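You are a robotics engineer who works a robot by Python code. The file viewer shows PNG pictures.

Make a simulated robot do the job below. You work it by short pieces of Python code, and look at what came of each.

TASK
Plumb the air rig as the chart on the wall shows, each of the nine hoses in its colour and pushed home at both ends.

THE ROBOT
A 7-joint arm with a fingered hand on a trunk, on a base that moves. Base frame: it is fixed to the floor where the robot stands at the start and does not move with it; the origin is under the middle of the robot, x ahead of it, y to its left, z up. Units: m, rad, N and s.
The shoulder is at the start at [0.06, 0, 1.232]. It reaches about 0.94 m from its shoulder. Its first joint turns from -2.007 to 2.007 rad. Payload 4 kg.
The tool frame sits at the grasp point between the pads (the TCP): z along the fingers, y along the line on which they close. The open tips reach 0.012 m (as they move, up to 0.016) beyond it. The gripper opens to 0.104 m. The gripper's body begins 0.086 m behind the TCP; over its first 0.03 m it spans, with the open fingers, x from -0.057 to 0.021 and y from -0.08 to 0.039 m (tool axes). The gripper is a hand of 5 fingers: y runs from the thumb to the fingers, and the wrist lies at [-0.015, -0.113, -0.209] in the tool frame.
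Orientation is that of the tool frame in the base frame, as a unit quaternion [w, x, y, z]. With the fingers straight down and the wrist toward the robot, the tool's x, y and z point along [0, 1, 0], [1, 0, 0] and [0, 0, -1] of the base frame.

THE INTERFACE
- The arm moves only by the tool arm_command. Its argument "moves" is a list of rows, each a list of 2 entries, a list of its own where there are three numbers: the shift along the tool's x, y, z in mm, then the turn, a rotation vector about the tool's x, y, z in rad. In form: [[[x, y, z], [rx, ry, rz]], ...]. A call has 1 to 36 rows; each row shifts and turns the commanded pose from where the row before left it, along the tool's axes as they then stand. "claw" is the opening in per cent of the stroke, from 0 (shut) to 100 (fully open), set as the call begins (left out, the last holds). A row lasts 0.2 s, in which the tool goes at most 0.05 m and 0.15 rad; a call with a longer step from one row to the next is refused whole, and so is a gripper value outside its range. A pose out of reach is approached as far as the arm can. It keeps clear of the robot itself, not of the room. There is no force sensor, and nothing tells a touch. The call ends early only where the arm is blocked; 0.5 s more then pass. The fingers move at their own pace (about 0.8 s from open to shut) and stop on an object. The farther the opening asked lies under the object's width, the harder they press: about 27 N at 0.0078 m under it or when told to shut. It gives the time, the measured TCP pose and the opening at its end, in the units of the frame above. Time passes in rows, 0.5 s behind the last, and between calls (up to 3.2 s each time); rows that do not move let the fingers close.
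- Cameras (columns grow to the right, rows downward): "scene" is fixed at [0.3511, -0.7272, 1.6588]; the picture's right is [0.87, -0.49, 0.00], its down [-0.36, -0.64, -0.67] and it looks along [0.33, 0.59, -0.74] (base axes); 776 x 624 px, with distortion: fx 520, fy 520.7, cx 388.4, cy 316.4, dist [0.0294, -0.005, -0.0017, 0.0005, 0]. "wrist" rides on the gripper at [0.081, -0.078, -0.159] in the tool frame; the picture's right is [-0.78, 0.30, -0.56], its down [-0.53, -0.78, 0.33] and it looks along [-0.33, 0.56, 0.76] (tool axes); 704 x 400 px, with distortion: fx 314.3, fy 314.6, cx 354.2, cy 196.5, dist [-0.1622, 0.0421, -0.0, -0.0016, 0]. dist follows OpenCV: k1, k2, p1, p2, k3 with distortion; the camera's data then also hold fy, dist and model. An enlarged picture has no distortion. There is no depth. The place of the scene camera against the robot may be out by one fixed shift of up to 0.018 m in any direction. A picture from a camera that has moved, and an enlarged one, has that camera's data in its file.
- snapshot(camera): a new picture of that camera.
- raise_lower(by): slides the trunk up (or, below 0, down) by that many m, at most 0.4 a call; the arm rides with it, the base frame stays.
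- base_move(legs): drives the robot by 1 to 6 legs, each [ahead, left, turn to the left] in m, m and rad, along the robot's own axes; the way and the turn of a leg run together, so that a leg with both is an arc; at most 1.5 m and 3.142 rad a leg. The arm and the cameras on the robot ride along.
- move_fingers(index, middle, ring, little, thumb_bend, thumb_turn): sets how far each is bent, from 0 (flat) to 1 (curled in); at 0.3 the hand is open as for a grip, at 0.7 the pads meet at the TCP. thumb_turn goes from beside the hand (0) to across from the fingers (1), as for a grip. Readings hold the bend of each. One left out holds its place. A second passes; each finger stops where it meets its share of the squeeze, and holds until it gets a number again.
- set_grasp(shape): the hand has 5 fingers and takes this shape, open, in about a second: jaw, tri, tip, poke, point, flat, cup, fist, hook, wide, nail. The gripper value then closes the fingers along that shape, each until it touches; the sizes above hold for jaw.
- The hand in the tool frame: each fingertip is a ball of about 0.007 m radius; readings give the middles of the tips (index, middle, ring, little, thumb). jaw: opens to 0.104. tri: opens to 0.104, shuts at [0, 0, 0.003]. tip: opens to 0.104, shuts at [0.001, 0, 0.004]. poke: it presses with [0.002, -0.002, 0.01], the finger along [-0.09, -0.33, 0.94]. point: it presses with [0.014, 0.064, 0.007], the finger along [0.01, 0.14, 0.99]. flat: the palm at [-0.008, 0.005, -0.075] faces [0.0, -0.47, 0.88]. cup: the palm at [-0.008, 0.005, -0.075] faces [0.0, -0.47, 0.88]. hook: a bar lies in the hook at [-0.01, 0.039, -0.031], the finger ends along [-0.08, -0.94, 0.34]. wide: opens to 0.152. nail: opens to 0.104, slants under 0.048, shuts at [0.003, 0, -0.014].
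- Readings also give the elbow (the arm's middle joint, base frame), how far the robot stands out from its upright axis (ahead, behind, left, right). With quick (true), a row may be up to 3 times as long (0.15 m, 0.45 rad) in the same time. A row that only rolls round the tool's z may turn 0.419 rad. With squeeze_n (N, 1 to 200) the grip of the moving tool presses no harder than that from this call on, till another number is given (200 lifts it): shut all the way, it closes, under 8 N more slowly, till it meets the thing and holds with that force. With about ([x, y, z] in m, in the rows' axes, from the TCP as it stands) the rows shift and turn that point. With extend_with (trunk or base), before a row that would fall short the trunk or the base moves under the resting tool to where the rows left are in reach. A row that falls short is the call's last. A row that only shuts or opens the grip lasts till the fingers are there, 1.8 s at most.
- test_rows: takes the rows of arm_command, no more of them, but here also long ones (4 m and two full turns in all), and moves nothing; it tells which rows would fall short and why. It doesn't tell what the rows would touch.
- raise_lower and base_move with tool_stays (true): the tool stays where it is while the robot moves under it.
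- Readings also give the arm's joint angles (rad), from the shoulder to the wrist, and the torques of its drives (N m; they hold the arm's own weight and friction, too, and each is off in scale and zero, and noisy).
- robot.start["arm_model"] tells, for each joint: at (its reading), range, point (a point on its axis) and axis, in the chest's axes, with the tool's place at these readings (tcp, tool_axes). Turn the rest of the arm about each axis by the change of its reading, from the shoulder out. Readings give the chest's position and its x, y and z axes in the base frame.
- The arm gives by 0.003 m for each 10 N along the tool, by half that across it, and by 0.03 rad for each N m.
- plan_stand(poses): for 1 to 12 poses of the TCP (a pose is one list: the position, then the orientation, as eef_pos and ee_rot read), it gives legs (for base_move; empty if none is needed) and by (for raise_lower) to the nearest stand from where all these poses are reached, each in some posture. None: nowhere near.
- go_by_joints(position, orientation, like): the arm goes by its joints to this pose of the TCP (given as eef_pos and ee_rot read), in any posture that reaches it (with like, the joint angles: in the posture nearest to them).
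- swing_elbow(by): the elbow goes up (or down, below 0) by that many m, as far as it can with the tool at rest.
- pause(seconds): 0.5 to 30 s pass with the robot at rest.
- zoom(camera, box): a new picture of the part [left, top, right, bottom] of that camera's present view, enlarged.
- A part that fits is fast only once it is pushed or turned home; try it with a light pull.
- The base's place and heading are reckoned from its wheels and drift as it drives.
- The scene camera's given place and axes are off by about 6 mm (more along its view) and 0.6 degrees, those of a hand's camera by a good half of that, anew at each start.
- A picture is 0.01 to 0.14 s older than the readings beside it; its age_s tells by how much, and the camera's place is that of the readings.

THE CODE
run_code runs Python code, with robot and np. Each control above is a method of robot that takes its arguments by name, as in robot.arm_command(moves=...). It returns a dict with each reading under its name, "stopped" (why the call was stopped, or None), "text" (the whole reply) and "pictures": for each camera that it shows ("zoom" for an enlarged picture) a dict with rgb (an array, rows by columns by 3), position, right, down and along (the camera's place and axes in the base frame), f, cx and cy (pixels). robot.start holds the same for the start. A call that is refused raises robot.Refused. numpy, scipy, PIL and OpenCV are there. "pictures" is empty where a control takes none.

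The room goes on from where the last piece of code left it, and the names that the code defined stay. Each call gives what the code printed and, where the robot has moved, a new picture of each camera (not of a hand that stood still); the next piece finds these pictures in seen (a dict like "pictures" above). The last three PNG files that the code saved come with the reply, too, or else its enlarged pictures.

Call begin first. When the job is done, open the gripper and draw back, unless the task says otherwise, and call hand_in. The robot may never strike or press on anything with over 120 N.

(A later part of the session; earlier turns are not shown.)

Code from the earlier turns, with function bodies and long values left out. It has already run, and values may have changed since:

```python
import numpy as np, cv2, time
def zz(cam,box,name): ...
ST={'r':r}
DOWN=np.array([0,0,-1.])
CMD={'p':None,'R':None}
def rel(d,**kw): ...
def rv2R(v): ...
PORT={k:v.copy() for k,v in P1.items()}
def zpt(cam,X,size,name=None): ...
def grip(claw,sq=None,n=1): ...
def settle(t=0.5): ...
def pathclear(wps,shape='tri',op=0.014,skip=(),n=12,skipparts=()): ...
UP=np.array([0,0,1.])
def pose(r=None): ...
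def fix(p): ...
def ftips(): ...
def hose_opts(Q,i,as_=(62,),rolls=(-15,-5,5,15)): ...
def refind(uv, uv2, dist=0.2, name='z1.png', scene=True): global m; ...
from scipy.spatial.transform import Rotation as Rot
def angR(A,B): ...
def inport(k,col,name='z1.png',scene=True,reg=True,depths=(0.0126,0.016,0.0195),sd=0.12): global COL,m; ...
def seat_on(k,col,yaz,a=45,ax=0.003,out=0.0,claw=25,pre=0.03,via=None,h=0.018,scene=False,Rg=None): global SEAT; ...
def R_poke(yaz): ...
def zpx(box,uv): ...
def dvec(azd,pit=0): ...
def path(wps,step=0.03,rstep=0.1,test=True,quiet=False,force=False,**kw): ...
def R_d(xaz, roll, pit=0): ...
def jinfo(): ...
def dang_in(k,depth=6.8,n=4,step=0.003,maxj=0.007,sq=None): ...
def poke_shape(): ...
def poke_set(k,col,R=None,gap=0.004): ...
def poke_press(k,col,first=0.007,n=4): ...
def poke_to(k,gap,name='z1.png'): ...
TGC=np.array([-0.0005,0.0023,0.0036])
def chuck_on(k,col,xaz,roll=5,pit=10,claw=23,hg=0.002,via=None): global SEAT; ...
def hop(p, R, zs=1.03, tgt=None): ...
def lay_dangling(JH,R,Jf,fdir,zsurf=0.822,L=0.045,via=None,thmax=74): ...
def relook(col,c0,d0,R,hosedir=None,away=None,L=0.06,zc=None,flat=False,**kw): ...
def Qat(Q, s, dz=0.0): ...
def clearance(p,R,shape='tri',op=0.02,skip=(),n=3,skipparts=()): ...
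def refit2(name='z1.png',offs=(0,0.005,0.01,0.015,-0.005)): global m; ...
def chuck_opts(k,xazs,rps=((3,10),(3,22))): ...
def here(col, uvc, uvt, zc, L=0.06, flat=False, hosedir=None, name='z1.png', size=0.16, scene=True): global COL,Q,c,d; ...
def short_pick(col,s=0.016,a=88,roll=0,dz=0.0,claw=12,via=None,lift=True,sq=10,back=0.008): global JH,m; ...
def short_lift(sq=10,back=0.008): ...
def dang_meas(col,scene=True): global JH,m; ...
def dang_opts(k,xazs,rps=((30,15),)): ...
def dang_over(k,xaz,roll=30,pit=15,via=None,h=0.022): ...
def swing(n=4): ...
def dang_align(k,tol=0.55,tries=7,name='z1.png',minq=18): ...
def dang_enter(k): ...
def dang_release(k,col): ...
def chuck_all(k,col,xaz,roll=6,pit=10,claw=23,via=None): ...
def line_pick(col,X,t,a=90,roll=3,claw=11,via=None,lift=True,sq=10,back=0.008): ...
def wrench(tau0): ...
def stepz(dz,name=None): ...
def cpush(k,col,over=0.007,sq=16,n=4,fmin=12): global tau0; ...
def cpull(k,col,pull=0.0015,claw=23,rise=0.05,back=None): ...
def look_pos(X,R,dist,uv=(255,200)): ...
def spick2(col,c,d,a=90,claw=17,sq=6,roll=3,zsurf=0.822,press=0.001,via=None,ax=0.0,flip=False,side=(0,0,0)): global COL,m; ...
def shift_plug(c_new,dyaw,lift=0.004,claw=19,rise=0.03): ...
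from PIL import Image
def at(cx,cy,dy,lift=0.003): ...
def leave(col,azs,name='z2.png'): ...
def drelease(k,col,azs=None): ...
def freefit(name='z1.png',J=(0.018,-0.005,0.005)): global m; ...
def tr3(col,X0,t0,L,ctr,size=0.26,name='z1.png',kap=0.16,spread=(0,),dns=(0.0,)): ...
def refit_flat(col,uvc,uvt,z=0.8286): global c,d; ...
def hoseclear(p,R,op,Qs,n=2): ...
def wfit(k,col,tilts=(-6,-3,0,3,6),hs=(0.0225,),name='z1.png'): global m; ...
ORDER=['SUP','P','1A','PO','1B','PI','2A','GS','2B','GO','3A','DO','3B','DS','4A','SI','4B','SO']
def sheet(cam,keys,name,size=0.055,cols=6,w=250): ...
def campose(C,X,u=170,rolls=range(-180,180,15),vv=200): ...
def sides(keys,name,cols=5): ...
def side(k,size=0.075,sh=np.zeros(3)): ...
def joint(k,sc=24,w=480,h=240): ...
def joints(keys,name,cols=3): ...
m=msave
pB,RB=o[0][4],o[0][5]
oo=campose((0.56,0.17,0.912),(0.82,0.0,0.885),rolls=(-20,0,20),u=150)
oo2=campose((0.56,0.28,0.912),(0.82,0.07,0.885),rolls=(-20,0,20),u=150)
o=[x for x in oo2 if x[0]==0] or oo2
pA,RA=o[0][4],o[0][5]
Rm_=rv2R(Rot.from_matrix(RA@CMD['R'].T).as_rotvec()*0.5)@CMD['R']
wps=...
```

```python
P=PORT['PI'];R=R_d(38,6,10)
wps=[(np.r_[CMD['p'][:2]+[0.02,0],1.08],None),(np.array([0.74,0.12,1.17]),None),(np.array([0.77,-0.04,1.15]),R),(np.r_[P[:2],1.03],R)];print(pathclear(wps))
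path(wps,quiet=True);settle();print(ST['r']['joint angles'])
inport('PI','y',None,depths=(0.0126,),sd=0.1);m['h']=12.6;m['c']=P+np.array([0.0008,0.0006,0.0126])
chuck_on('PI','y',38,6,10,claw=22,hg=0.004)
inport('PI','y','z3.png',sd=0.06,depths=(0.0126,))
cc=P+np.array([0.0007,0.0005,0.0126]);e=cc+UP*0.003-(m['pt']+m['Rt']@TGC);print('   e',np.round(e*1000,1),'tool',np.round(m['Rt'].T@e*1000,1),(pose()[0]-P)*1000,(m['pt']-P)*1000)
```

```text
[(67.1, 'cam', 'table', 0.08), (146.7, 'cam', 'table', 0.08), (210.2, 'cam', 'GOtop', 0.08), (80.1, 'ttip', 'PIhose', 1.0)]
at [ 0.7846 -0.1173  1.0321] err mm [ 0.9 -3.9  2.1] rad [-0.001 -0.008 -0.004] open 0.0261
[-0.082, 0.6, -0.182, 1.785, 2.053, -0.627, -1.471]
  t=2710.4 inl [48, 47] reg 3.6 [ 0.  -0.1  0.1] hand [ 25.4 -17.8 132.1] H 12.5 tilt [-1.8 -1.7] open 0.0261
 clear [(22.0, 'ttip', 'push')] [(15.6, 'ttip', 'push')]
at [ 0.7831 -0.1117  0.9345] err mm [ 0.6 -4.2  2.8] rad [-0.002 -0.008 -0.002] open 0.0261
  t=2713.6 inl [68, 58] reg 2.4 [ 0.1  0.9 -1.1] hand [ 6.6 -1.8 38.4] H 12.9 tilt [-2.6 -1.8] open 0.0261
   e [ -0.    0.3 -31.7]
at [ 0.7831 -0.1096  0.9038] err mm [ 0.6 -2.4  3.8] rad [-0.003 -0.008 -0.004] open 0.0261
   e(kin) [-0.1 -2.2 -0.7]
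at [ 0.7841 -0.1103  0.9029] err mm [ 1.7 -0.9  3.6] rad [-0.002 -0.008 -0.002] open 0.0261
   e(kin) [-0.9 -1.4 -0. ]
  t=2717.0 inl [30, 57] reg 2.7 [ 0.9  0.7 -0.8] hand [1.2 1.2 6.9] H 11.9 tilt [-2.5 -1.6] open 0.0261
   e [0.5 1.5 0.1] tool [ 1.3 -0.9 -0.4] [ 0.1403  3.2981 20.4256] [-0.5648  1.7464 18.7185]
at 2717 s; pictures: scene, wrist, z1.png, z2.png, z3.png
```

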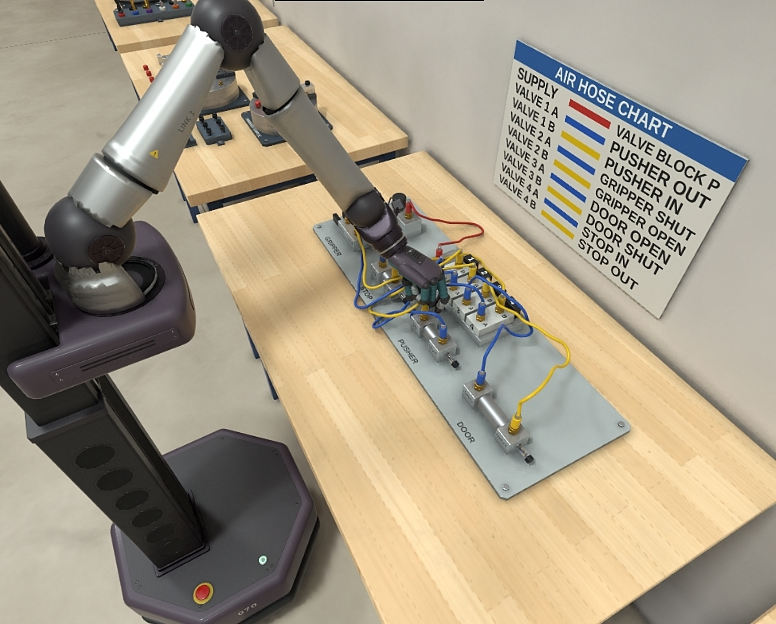

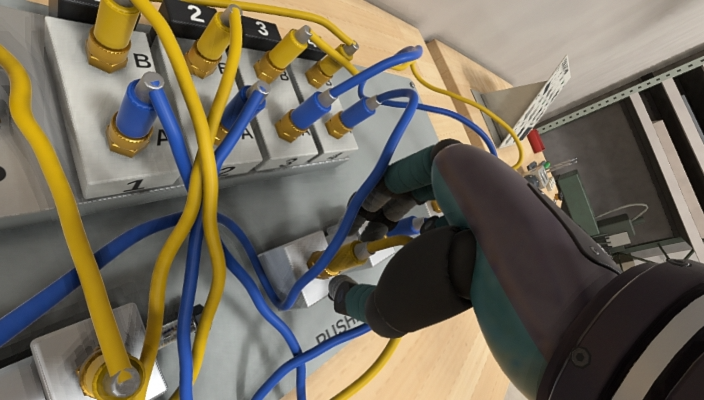

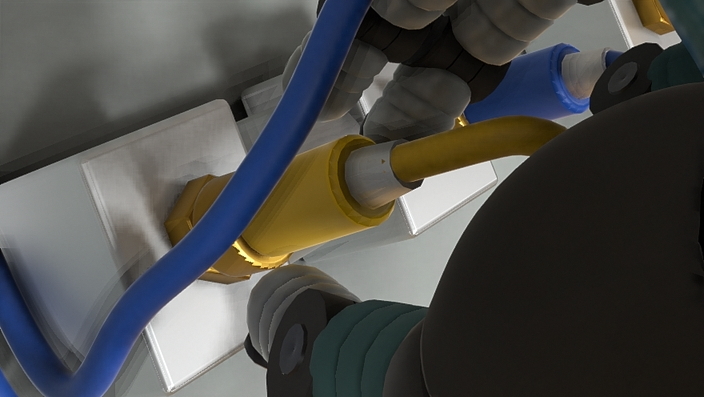

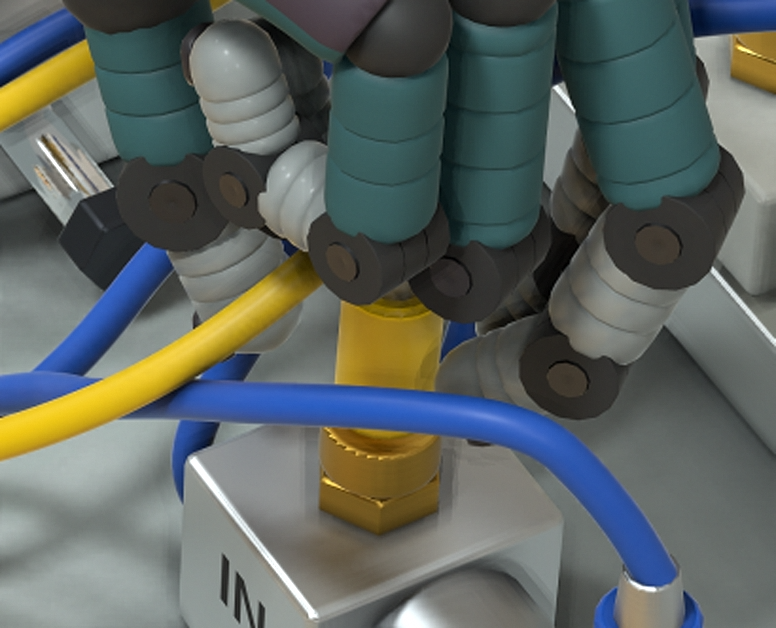

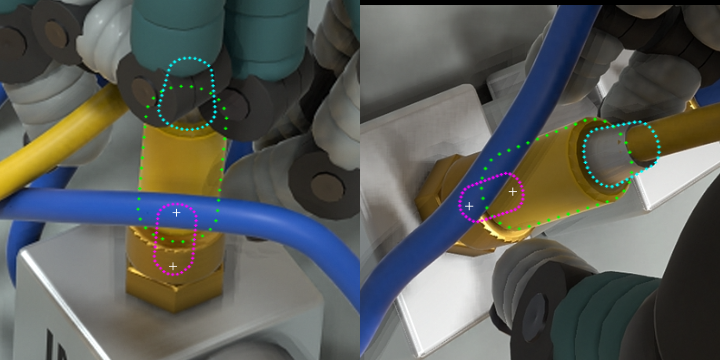

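```python
rel([0.0005,0.0012,0],step=0.003,test=False,quiet=True);settle()
tau0=np.array(ST['r']['joint torques']);z0=pose()[0][2];xt=dvec(38,0)
grip(0,sq=16);print(ftips(),ST['r']['opening'],np.round(wrench(tau0),1))
if ftips()[0][1]>5 and ftips()[1][1]>5:
  for i in range(6):
    rel(DOWN*(0.005 if i==0 else 0.002)-xt*(0.0012 if i==0 else 0.0005),step=0.003,test=False,quiet=True);settle()
    F=wrench(tau0);print(i,'dz',round((pose()[0][2]-z0)*1000,1),'give',np.round((pose()[0]-CMD['p'])*1000,1),'F',np.round(F,1),ftips())
    if -F[2]>17 or ftips()[0][1]<5 or ftips()[1][1]<5 or abs(F[:2]@xt[:2])>6: break
inport('PI','y','z3.png',sd=0.1,depths=(0.0122,))
zpt('wrist',P+UP*0.015,0.09,'z1.png');
```

```text
at [ 0.7845 -0.1119  0.9029] err mm [ 1.6 -3.7  3.6] rad [-0.002 -0.008 -0.002] open 0.0261
[[8.5, 10.3, 3.5], [-9.0, 9.5, 3.4], [0.2, -12.3, 2.2]] 0.0064 [-0.7  0.4  0.9]
at [ 0.785  -0.1104  0.902 ] err mm [ 3.1 -1.5  7.7] rad [-0.006 -0.01  -0.001] open 0.0052
0 dz -1.1 give [ 3.2 -1.6  7.6] F [ 0.  -0.3 -8.8] [[10.3, 9.4, 4.1], [-7.9, 8.7, 4.3], [-0.2, -11.2, 1.1]]
at [ 0.7853 -0.1107  0.9018] err mm [ 3.8 -1.5  9.5] rad [-0.006 -0.01  -0.001] open 0.0057
1 dz -1.2 give [ 3.8 -1.5  9.5] F [  1.4  -1.2 -10.4] [[9.3, 8.7, 3.8], [-7.9, 8.6, 3.4], [-0.2, -11.2, 1.1]]
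at [ 0.7838 -0.1127  0.9004] err mm [ 2.7 -3.2 10.1] rad [-0.006 -0.011 -0.001] open 0.0053
2 dz -2.7 give [ 2.5 -3.3 10. ] F [ -0.1  -2.  -13.6] [[9.3, 8.7, 3.8], [-7.9, 8.6, 3.4], [-0.2, -11.2, 1.1]]
at [ 0.7835 -0.1129  0.8999] err mm [ 2.8 -3.1 11.6] rad [-0.006 -0.012 -0.003] open 0.0057
3 dz -2.6 give [ 1.2 -3.1 12.1] F [  0.1  -2.3 -17.3] [[9.3, 8.7, 3.8], [-7.9, 8.6, 3.4], [-0.2, -11.2, 1.1]]
  t=2724.0 inl [19, 28] reg 2.4 [ 0.  -1.4  1.7] hand [ 2.8 -1.1  5.9] H 12.9 tilt [-1.4 -0. ] open 0.0057
at 2724 s; pictures: scene, wrist, z3.png, z1.png
```

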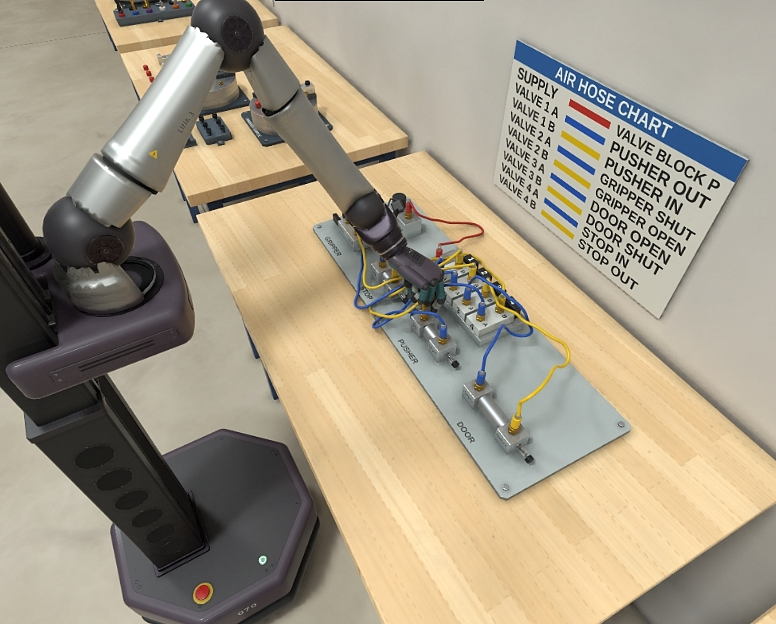

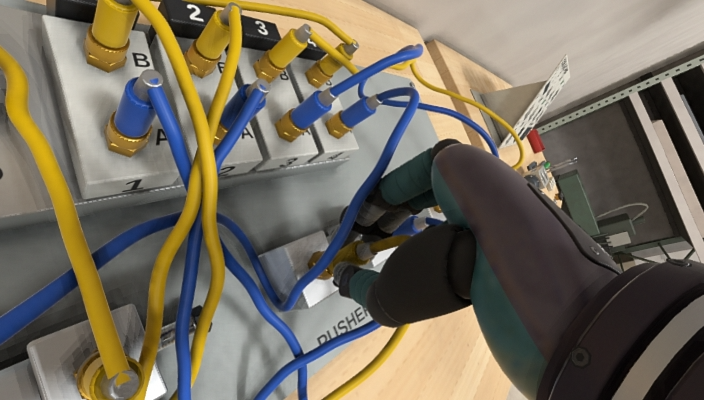

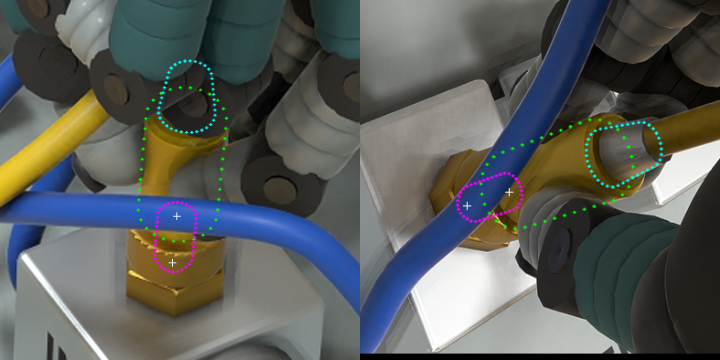

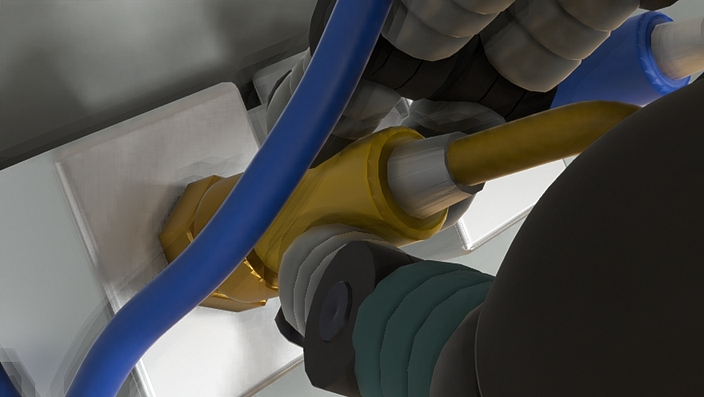

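```python
rel(DOWN*0.0015+np.array([-0.001,0,0]),step=0.003,test=False,quiet=True);settle()
F=wrench(tau0);print('give',np.round((pose()[0]-CMD['p'])*1000,1),'F',np.round(F,1),ftips())
rel(UP*0.006+np.array([0.0015,0.001,0]),step=0.003,test=False,quiet=True);print(np.round(wrench(tau0),1));grip(22)
rel(UP*0.05,step=0.005,test=False,quiet=True);settle()
inport('PI','y','z3.png',sd=0.1,depths=(0.0122,));
rel(UP*0.06,step=0.008,test=False,quiet=True);settle();zz('scene',(350,220,530,365),'z2.png');
```

```text
at [ 0.7816 -0.1129  0.9001] err mm [ 1.9 -3.  13.3] rad [-0.007 -0.014 -0.001] open 0.0057
give [ 1.7 -3.1 13.3] F [ -1.1  -2.  -20. ] [[9.3, 8.7, 3.8], [-7.9, 8.6, 3.4], [-0.2, -11.2, 1.1]]
at [ 0.7814 -0.1129  0.9009] err mm [ 0.2 -4.   8.1] rad [-0.003 -0.008 -0.004] open 0.0056
[-0.9 -0.  -5.7]
at [ 0.7831 -0.1116  0.9471] err mm [ 1.9 -2.8  4.3] rad [-0.005 -0.007 -0.002] open 0.0237
  t=2730.4 inl [68, 18] reg 2.5 [-0.8  1.6 -2.1] hand [ 7.  -1.6 48.3] H 13.3 tilt [-0.8  1. ] open 0.0237
at [ 0.7832 -0.1114  1.0053] err mm [ 2.  -2.6  2.5] rad [-0.005 -0.007 -0.002] open 0.0237
at 2733 s; pictures: scene, wrist, z3.png, z2.png
```

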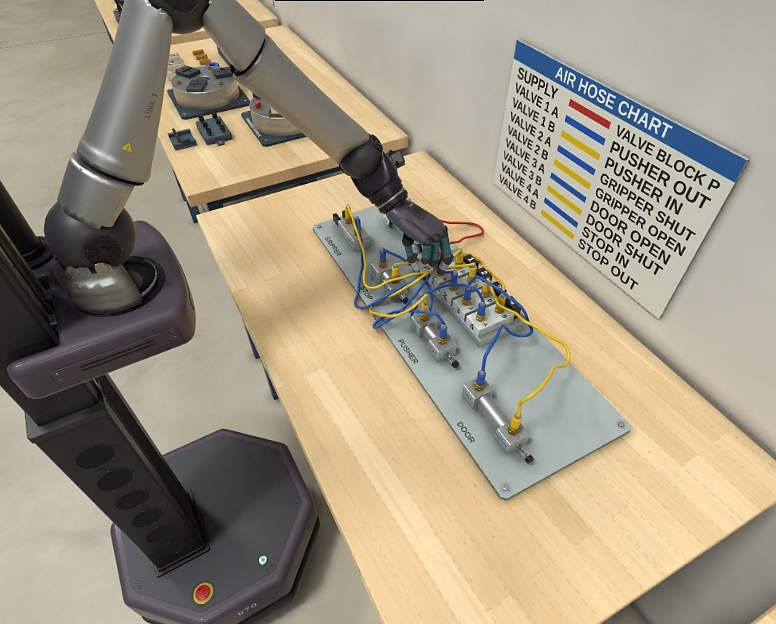

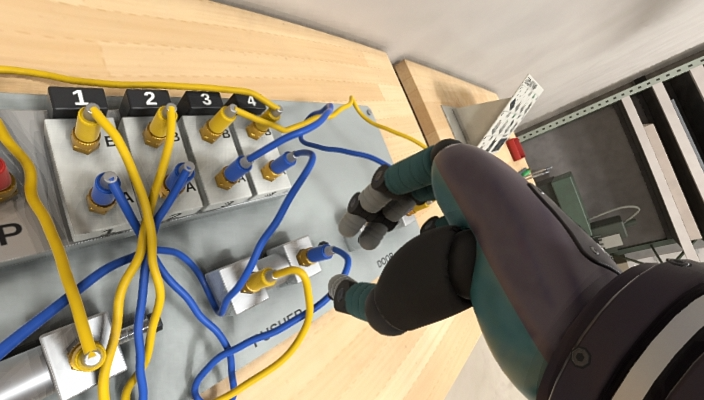

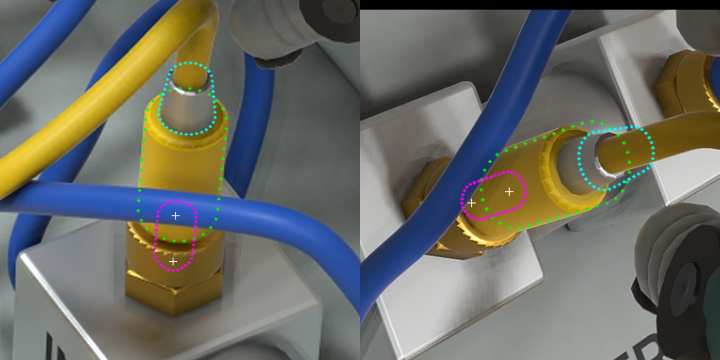

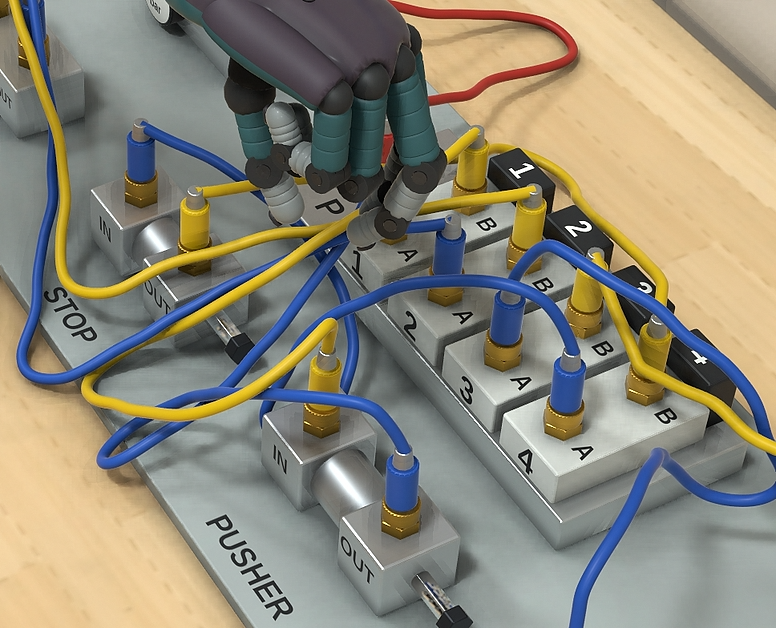

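```python
oo2=campose((0.55,0.36,0.915),(0.82,0.12,0.885),rolls=(-20,0,20),u=150)
for o in oo2: print(o[:4],o[4],o[6])
o=[x for x in oo2 if x[0]==0] or oo2
pA,RA=o[0][4],o[0][5]
wps=[(np.array([0.78,-0.08,1.10]),None),(np.array([0.77,0.04,1.16]),None),(np.r_[pA[:2]+[0.07,-0.02],1.17],RA),(np.r_[pA[:2],1.08],RA),(pA,RA,0.012)];print(pathclear(wps))
path(wps,quiet=True);settle();print(ST['r']['joint angles'],ST['r']['elbow'])
joints(['PI','PO','SO','SI','GS','GO','SUP','P','1B'],'z1.png')
```

```text
(-20, 0.57, array([-1.31,  1.16, -0.3 ,  1.78,  1.64, -1.44, -1.63]), np.float64(0.064)) [0.6766 0.2509 1.0096] [0.36 0.34 1.33]
(0, 0.5, array([-1.38,  1.2 , -0.34,  1.83,  1.77, -1.51, -1.23]), np.float64(0.064)) [0.6516 0.2235 1.004 ] [0.34 0.35 1.31]
(20, 0.45, array([-1.4 ,  1.28, -0.33,  1.83,  1.92, -1.56, -0.85]), np.float64(0.064)) [0.6286 0.1999 0.986 ] [0.33 0.36 1.29]
[(62.5, 'ttip', 'PIhose', 0.08), (160.3, 'itip', 'PIhose', 0.08), (229.6, 'cam', 'table', 1.0), (139.6, 'cam', 'table', 1.0), (63.6, 'cam', 'table', 1.0)]
[-1.143, 1.166, -0.084, 1.827, 1.6, -1.726, -1.199] [0.4101, 0.3232, 1.3299]
at 2741 s; pictures: scene, wrist, z1.png
```

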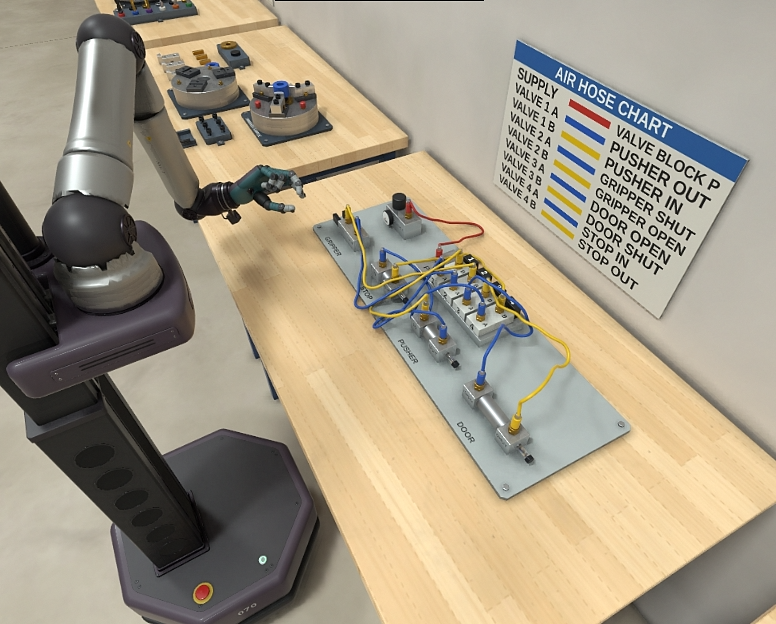

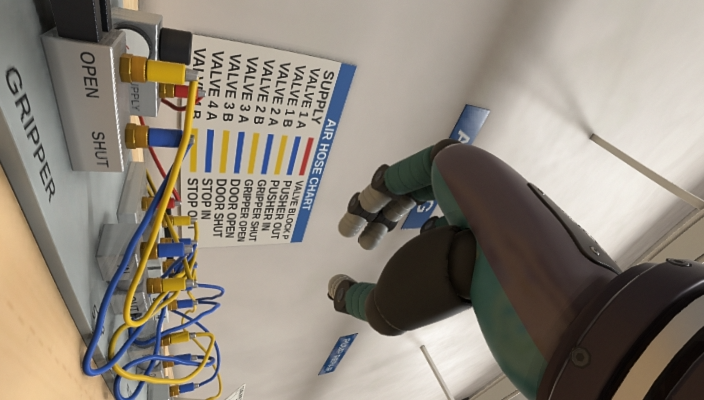

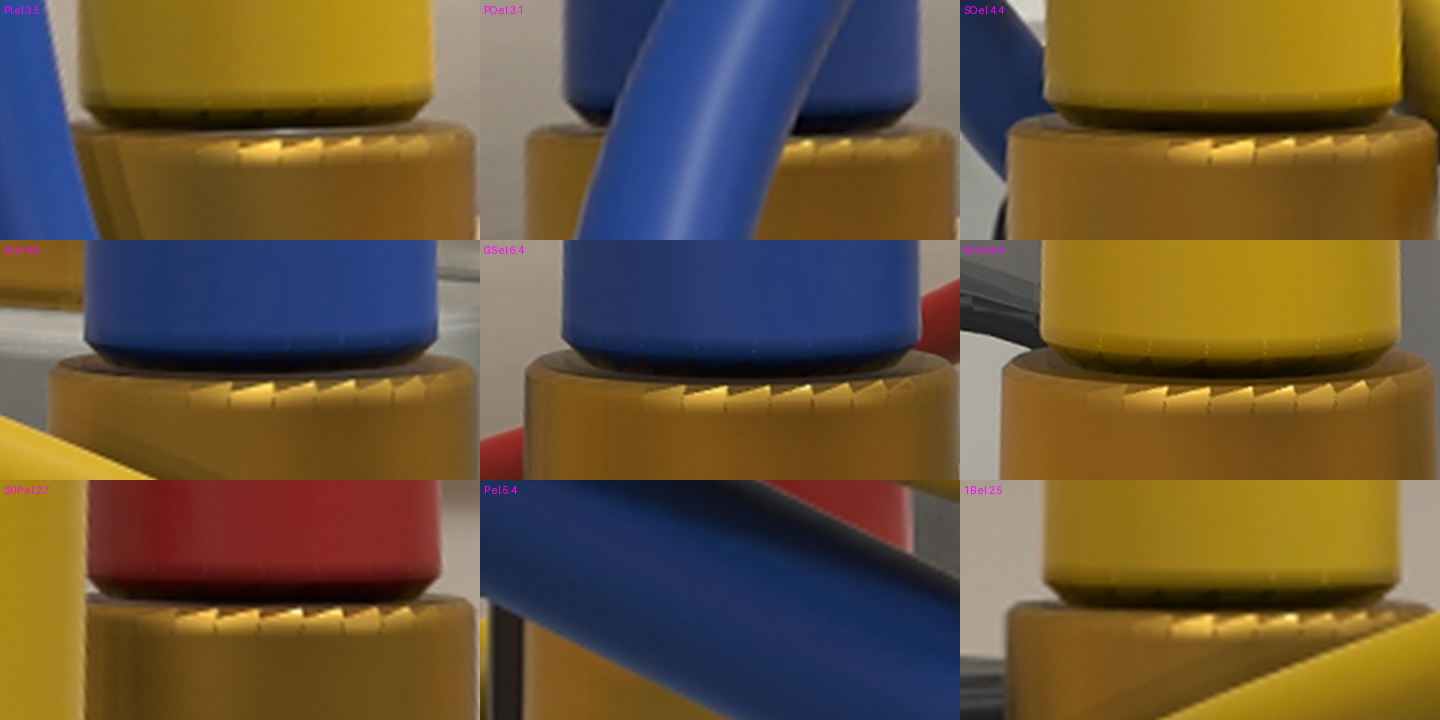

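```python
ims=[]
for dlt in ([0,0,0.022],[0,0,0.02]):
    rel(dlt,step=0.012,quiet=True);settle();ims.append(joint('P'));ims.append(joint('1B'))
S=Image.new('RGB',(960,480))
for i,im in enumerate(ims): S.paste(im,((i%2)*480,(i//2)*240))
S.save('z1.png')
```

```text
at 2744 s; pictures: scene, wrist, z1.png
```

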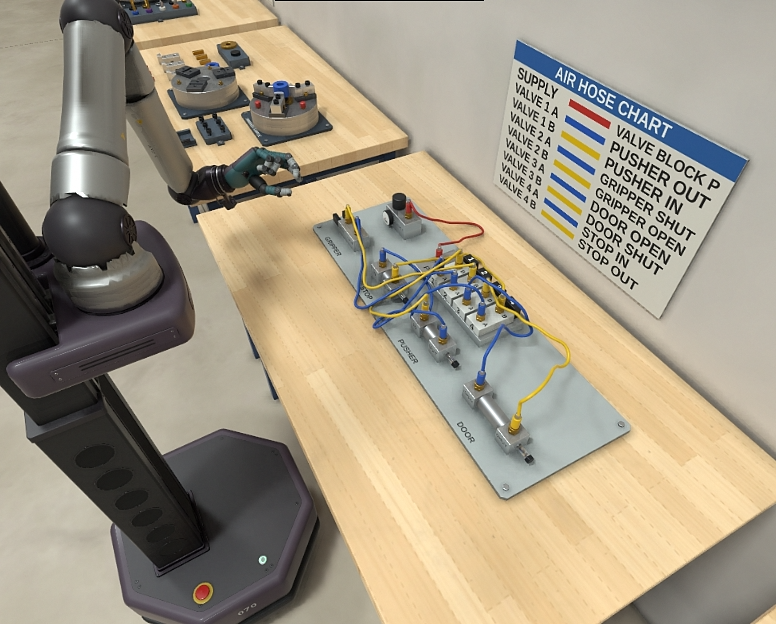

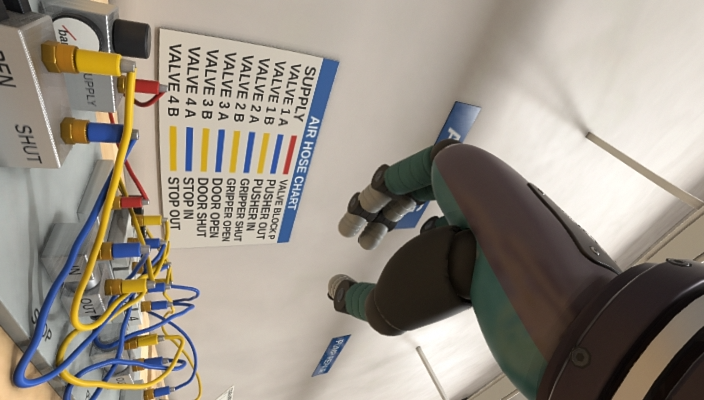

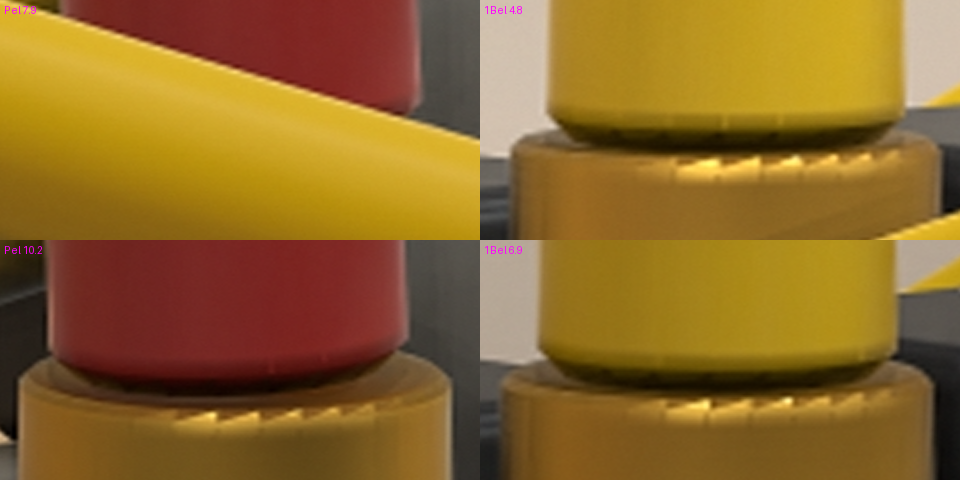

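```python
path([(np.array([0.68,0.22,1.18]),None)],quiet=True);settle()
grip(100,sq=200)
r=robot.base_move(legs=[[-0.22,0,0]]);print(r['stopped'])
r=robot.pause(seconds=10);print(r['text'])
zz('scene',(300,180,640,500),'z1.png'); sheet('scene',ORDER,'z2.png')
```

```text
None
t: 2759.0
eef_pos: [0.458, 0.2203, 1.18]
ee_rot: [0.644, 0.54, 0.515, -0.166]
opening: 0.1039
shape: tri
bend: [0.3, 0.3, 0.95, 0.96, 0.3, 0.97]
fingertips: [[0.0089, 0.0582, 0.0031], [-0.0086, 0.0585, 0.0041], [-0.0251, -0.0071, -0.0562], [-0.0353, -0.0089, -0.0617], [-0.0005, -0.0585, 0.002]]
joint angles: [-1.119, 0.667, -0.141, 1.977, 1.461, -1.669, -1.543]
joint torques: [-0.03, -14.03, -2.07, -4.05, -0.6, -1.24, 0.12]
elbow: [0.1516, 0.2199, 1.4642]
trunk travel left (down, up): [-0.77, 0.22]
robot x, y, heading: [-0.0003, 0.0266, 0.007]
stands out: [0.525, 0.276, 0.388, 0.276]
chest position: [-0.0026, 0.0298, 1.1894]
chest axes: [[1.0, 0.0045, -0.0008], [-0.0045, 1.0, -0.0019], [0.0008, 0.0019, 1.0]]
at 2759 s; pictures: scene, wrist, z1.png, z2.png
```

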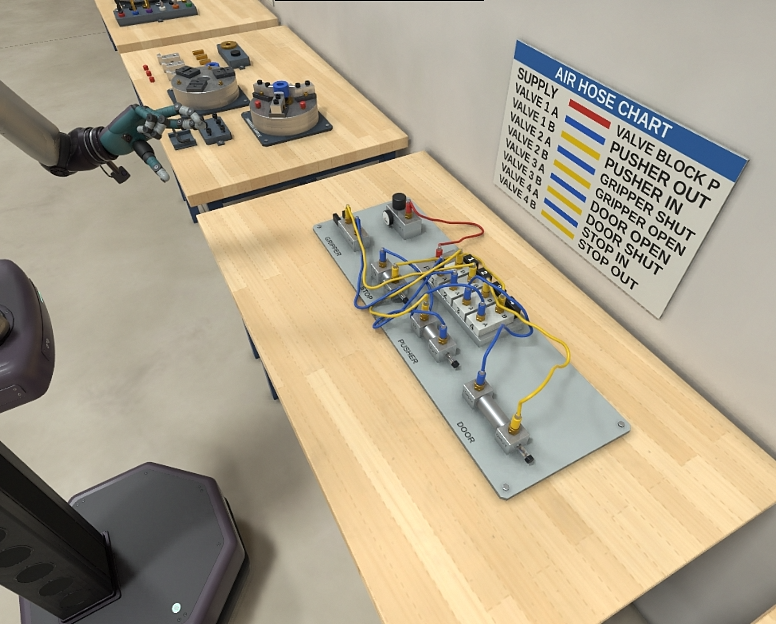

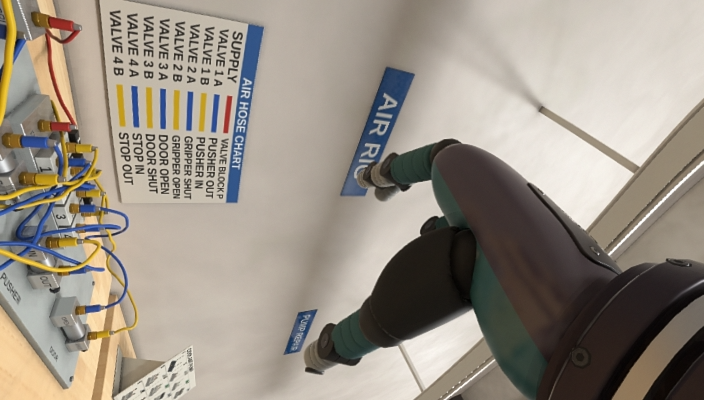

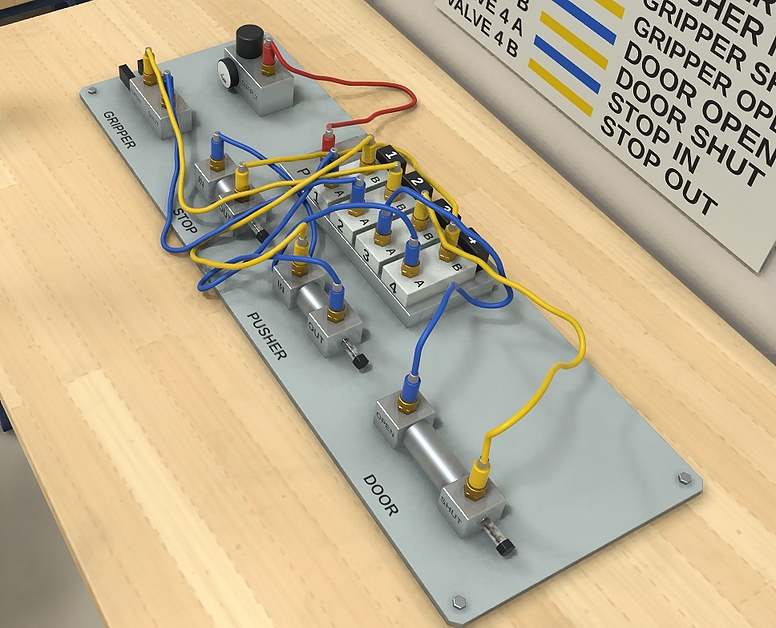

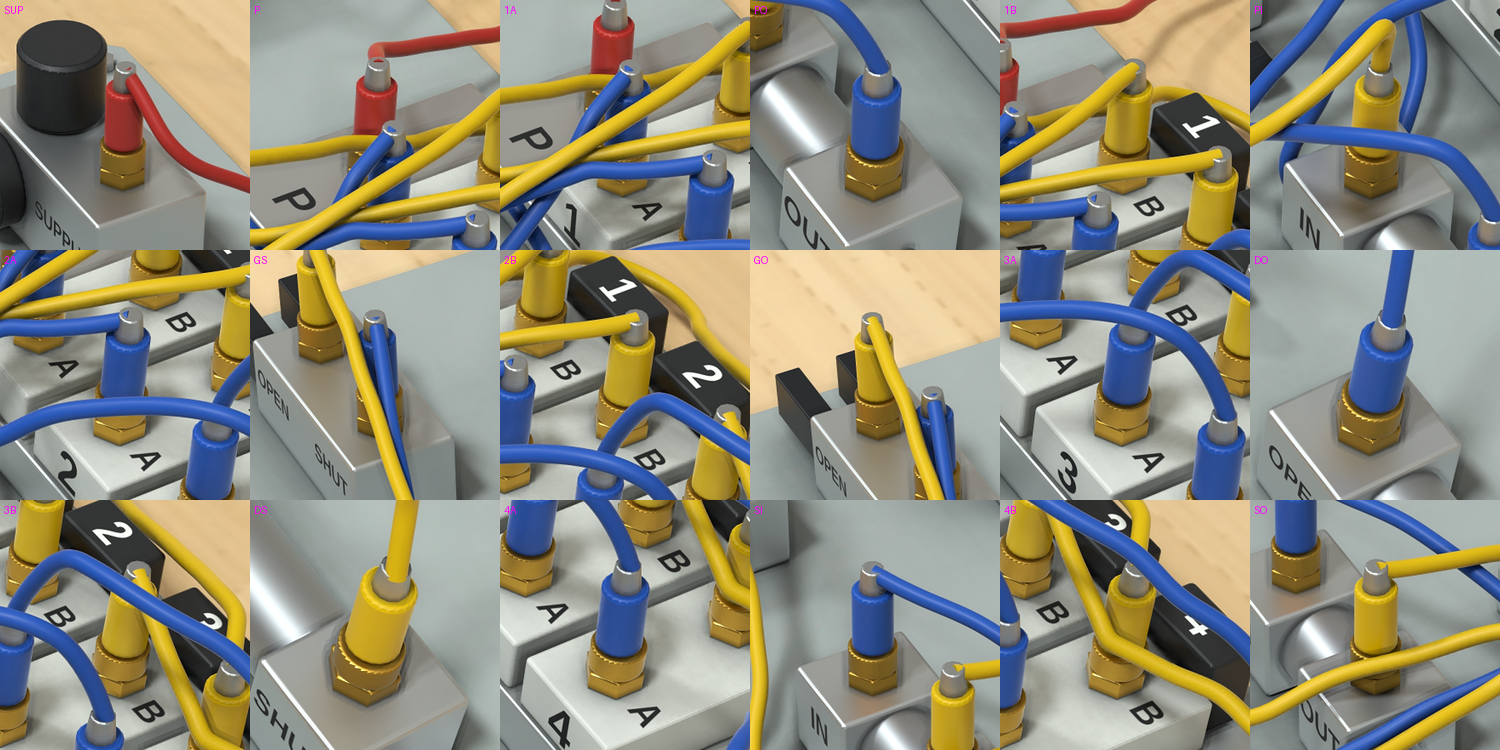

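Request:
hand_in()

```text
Handed in.
```

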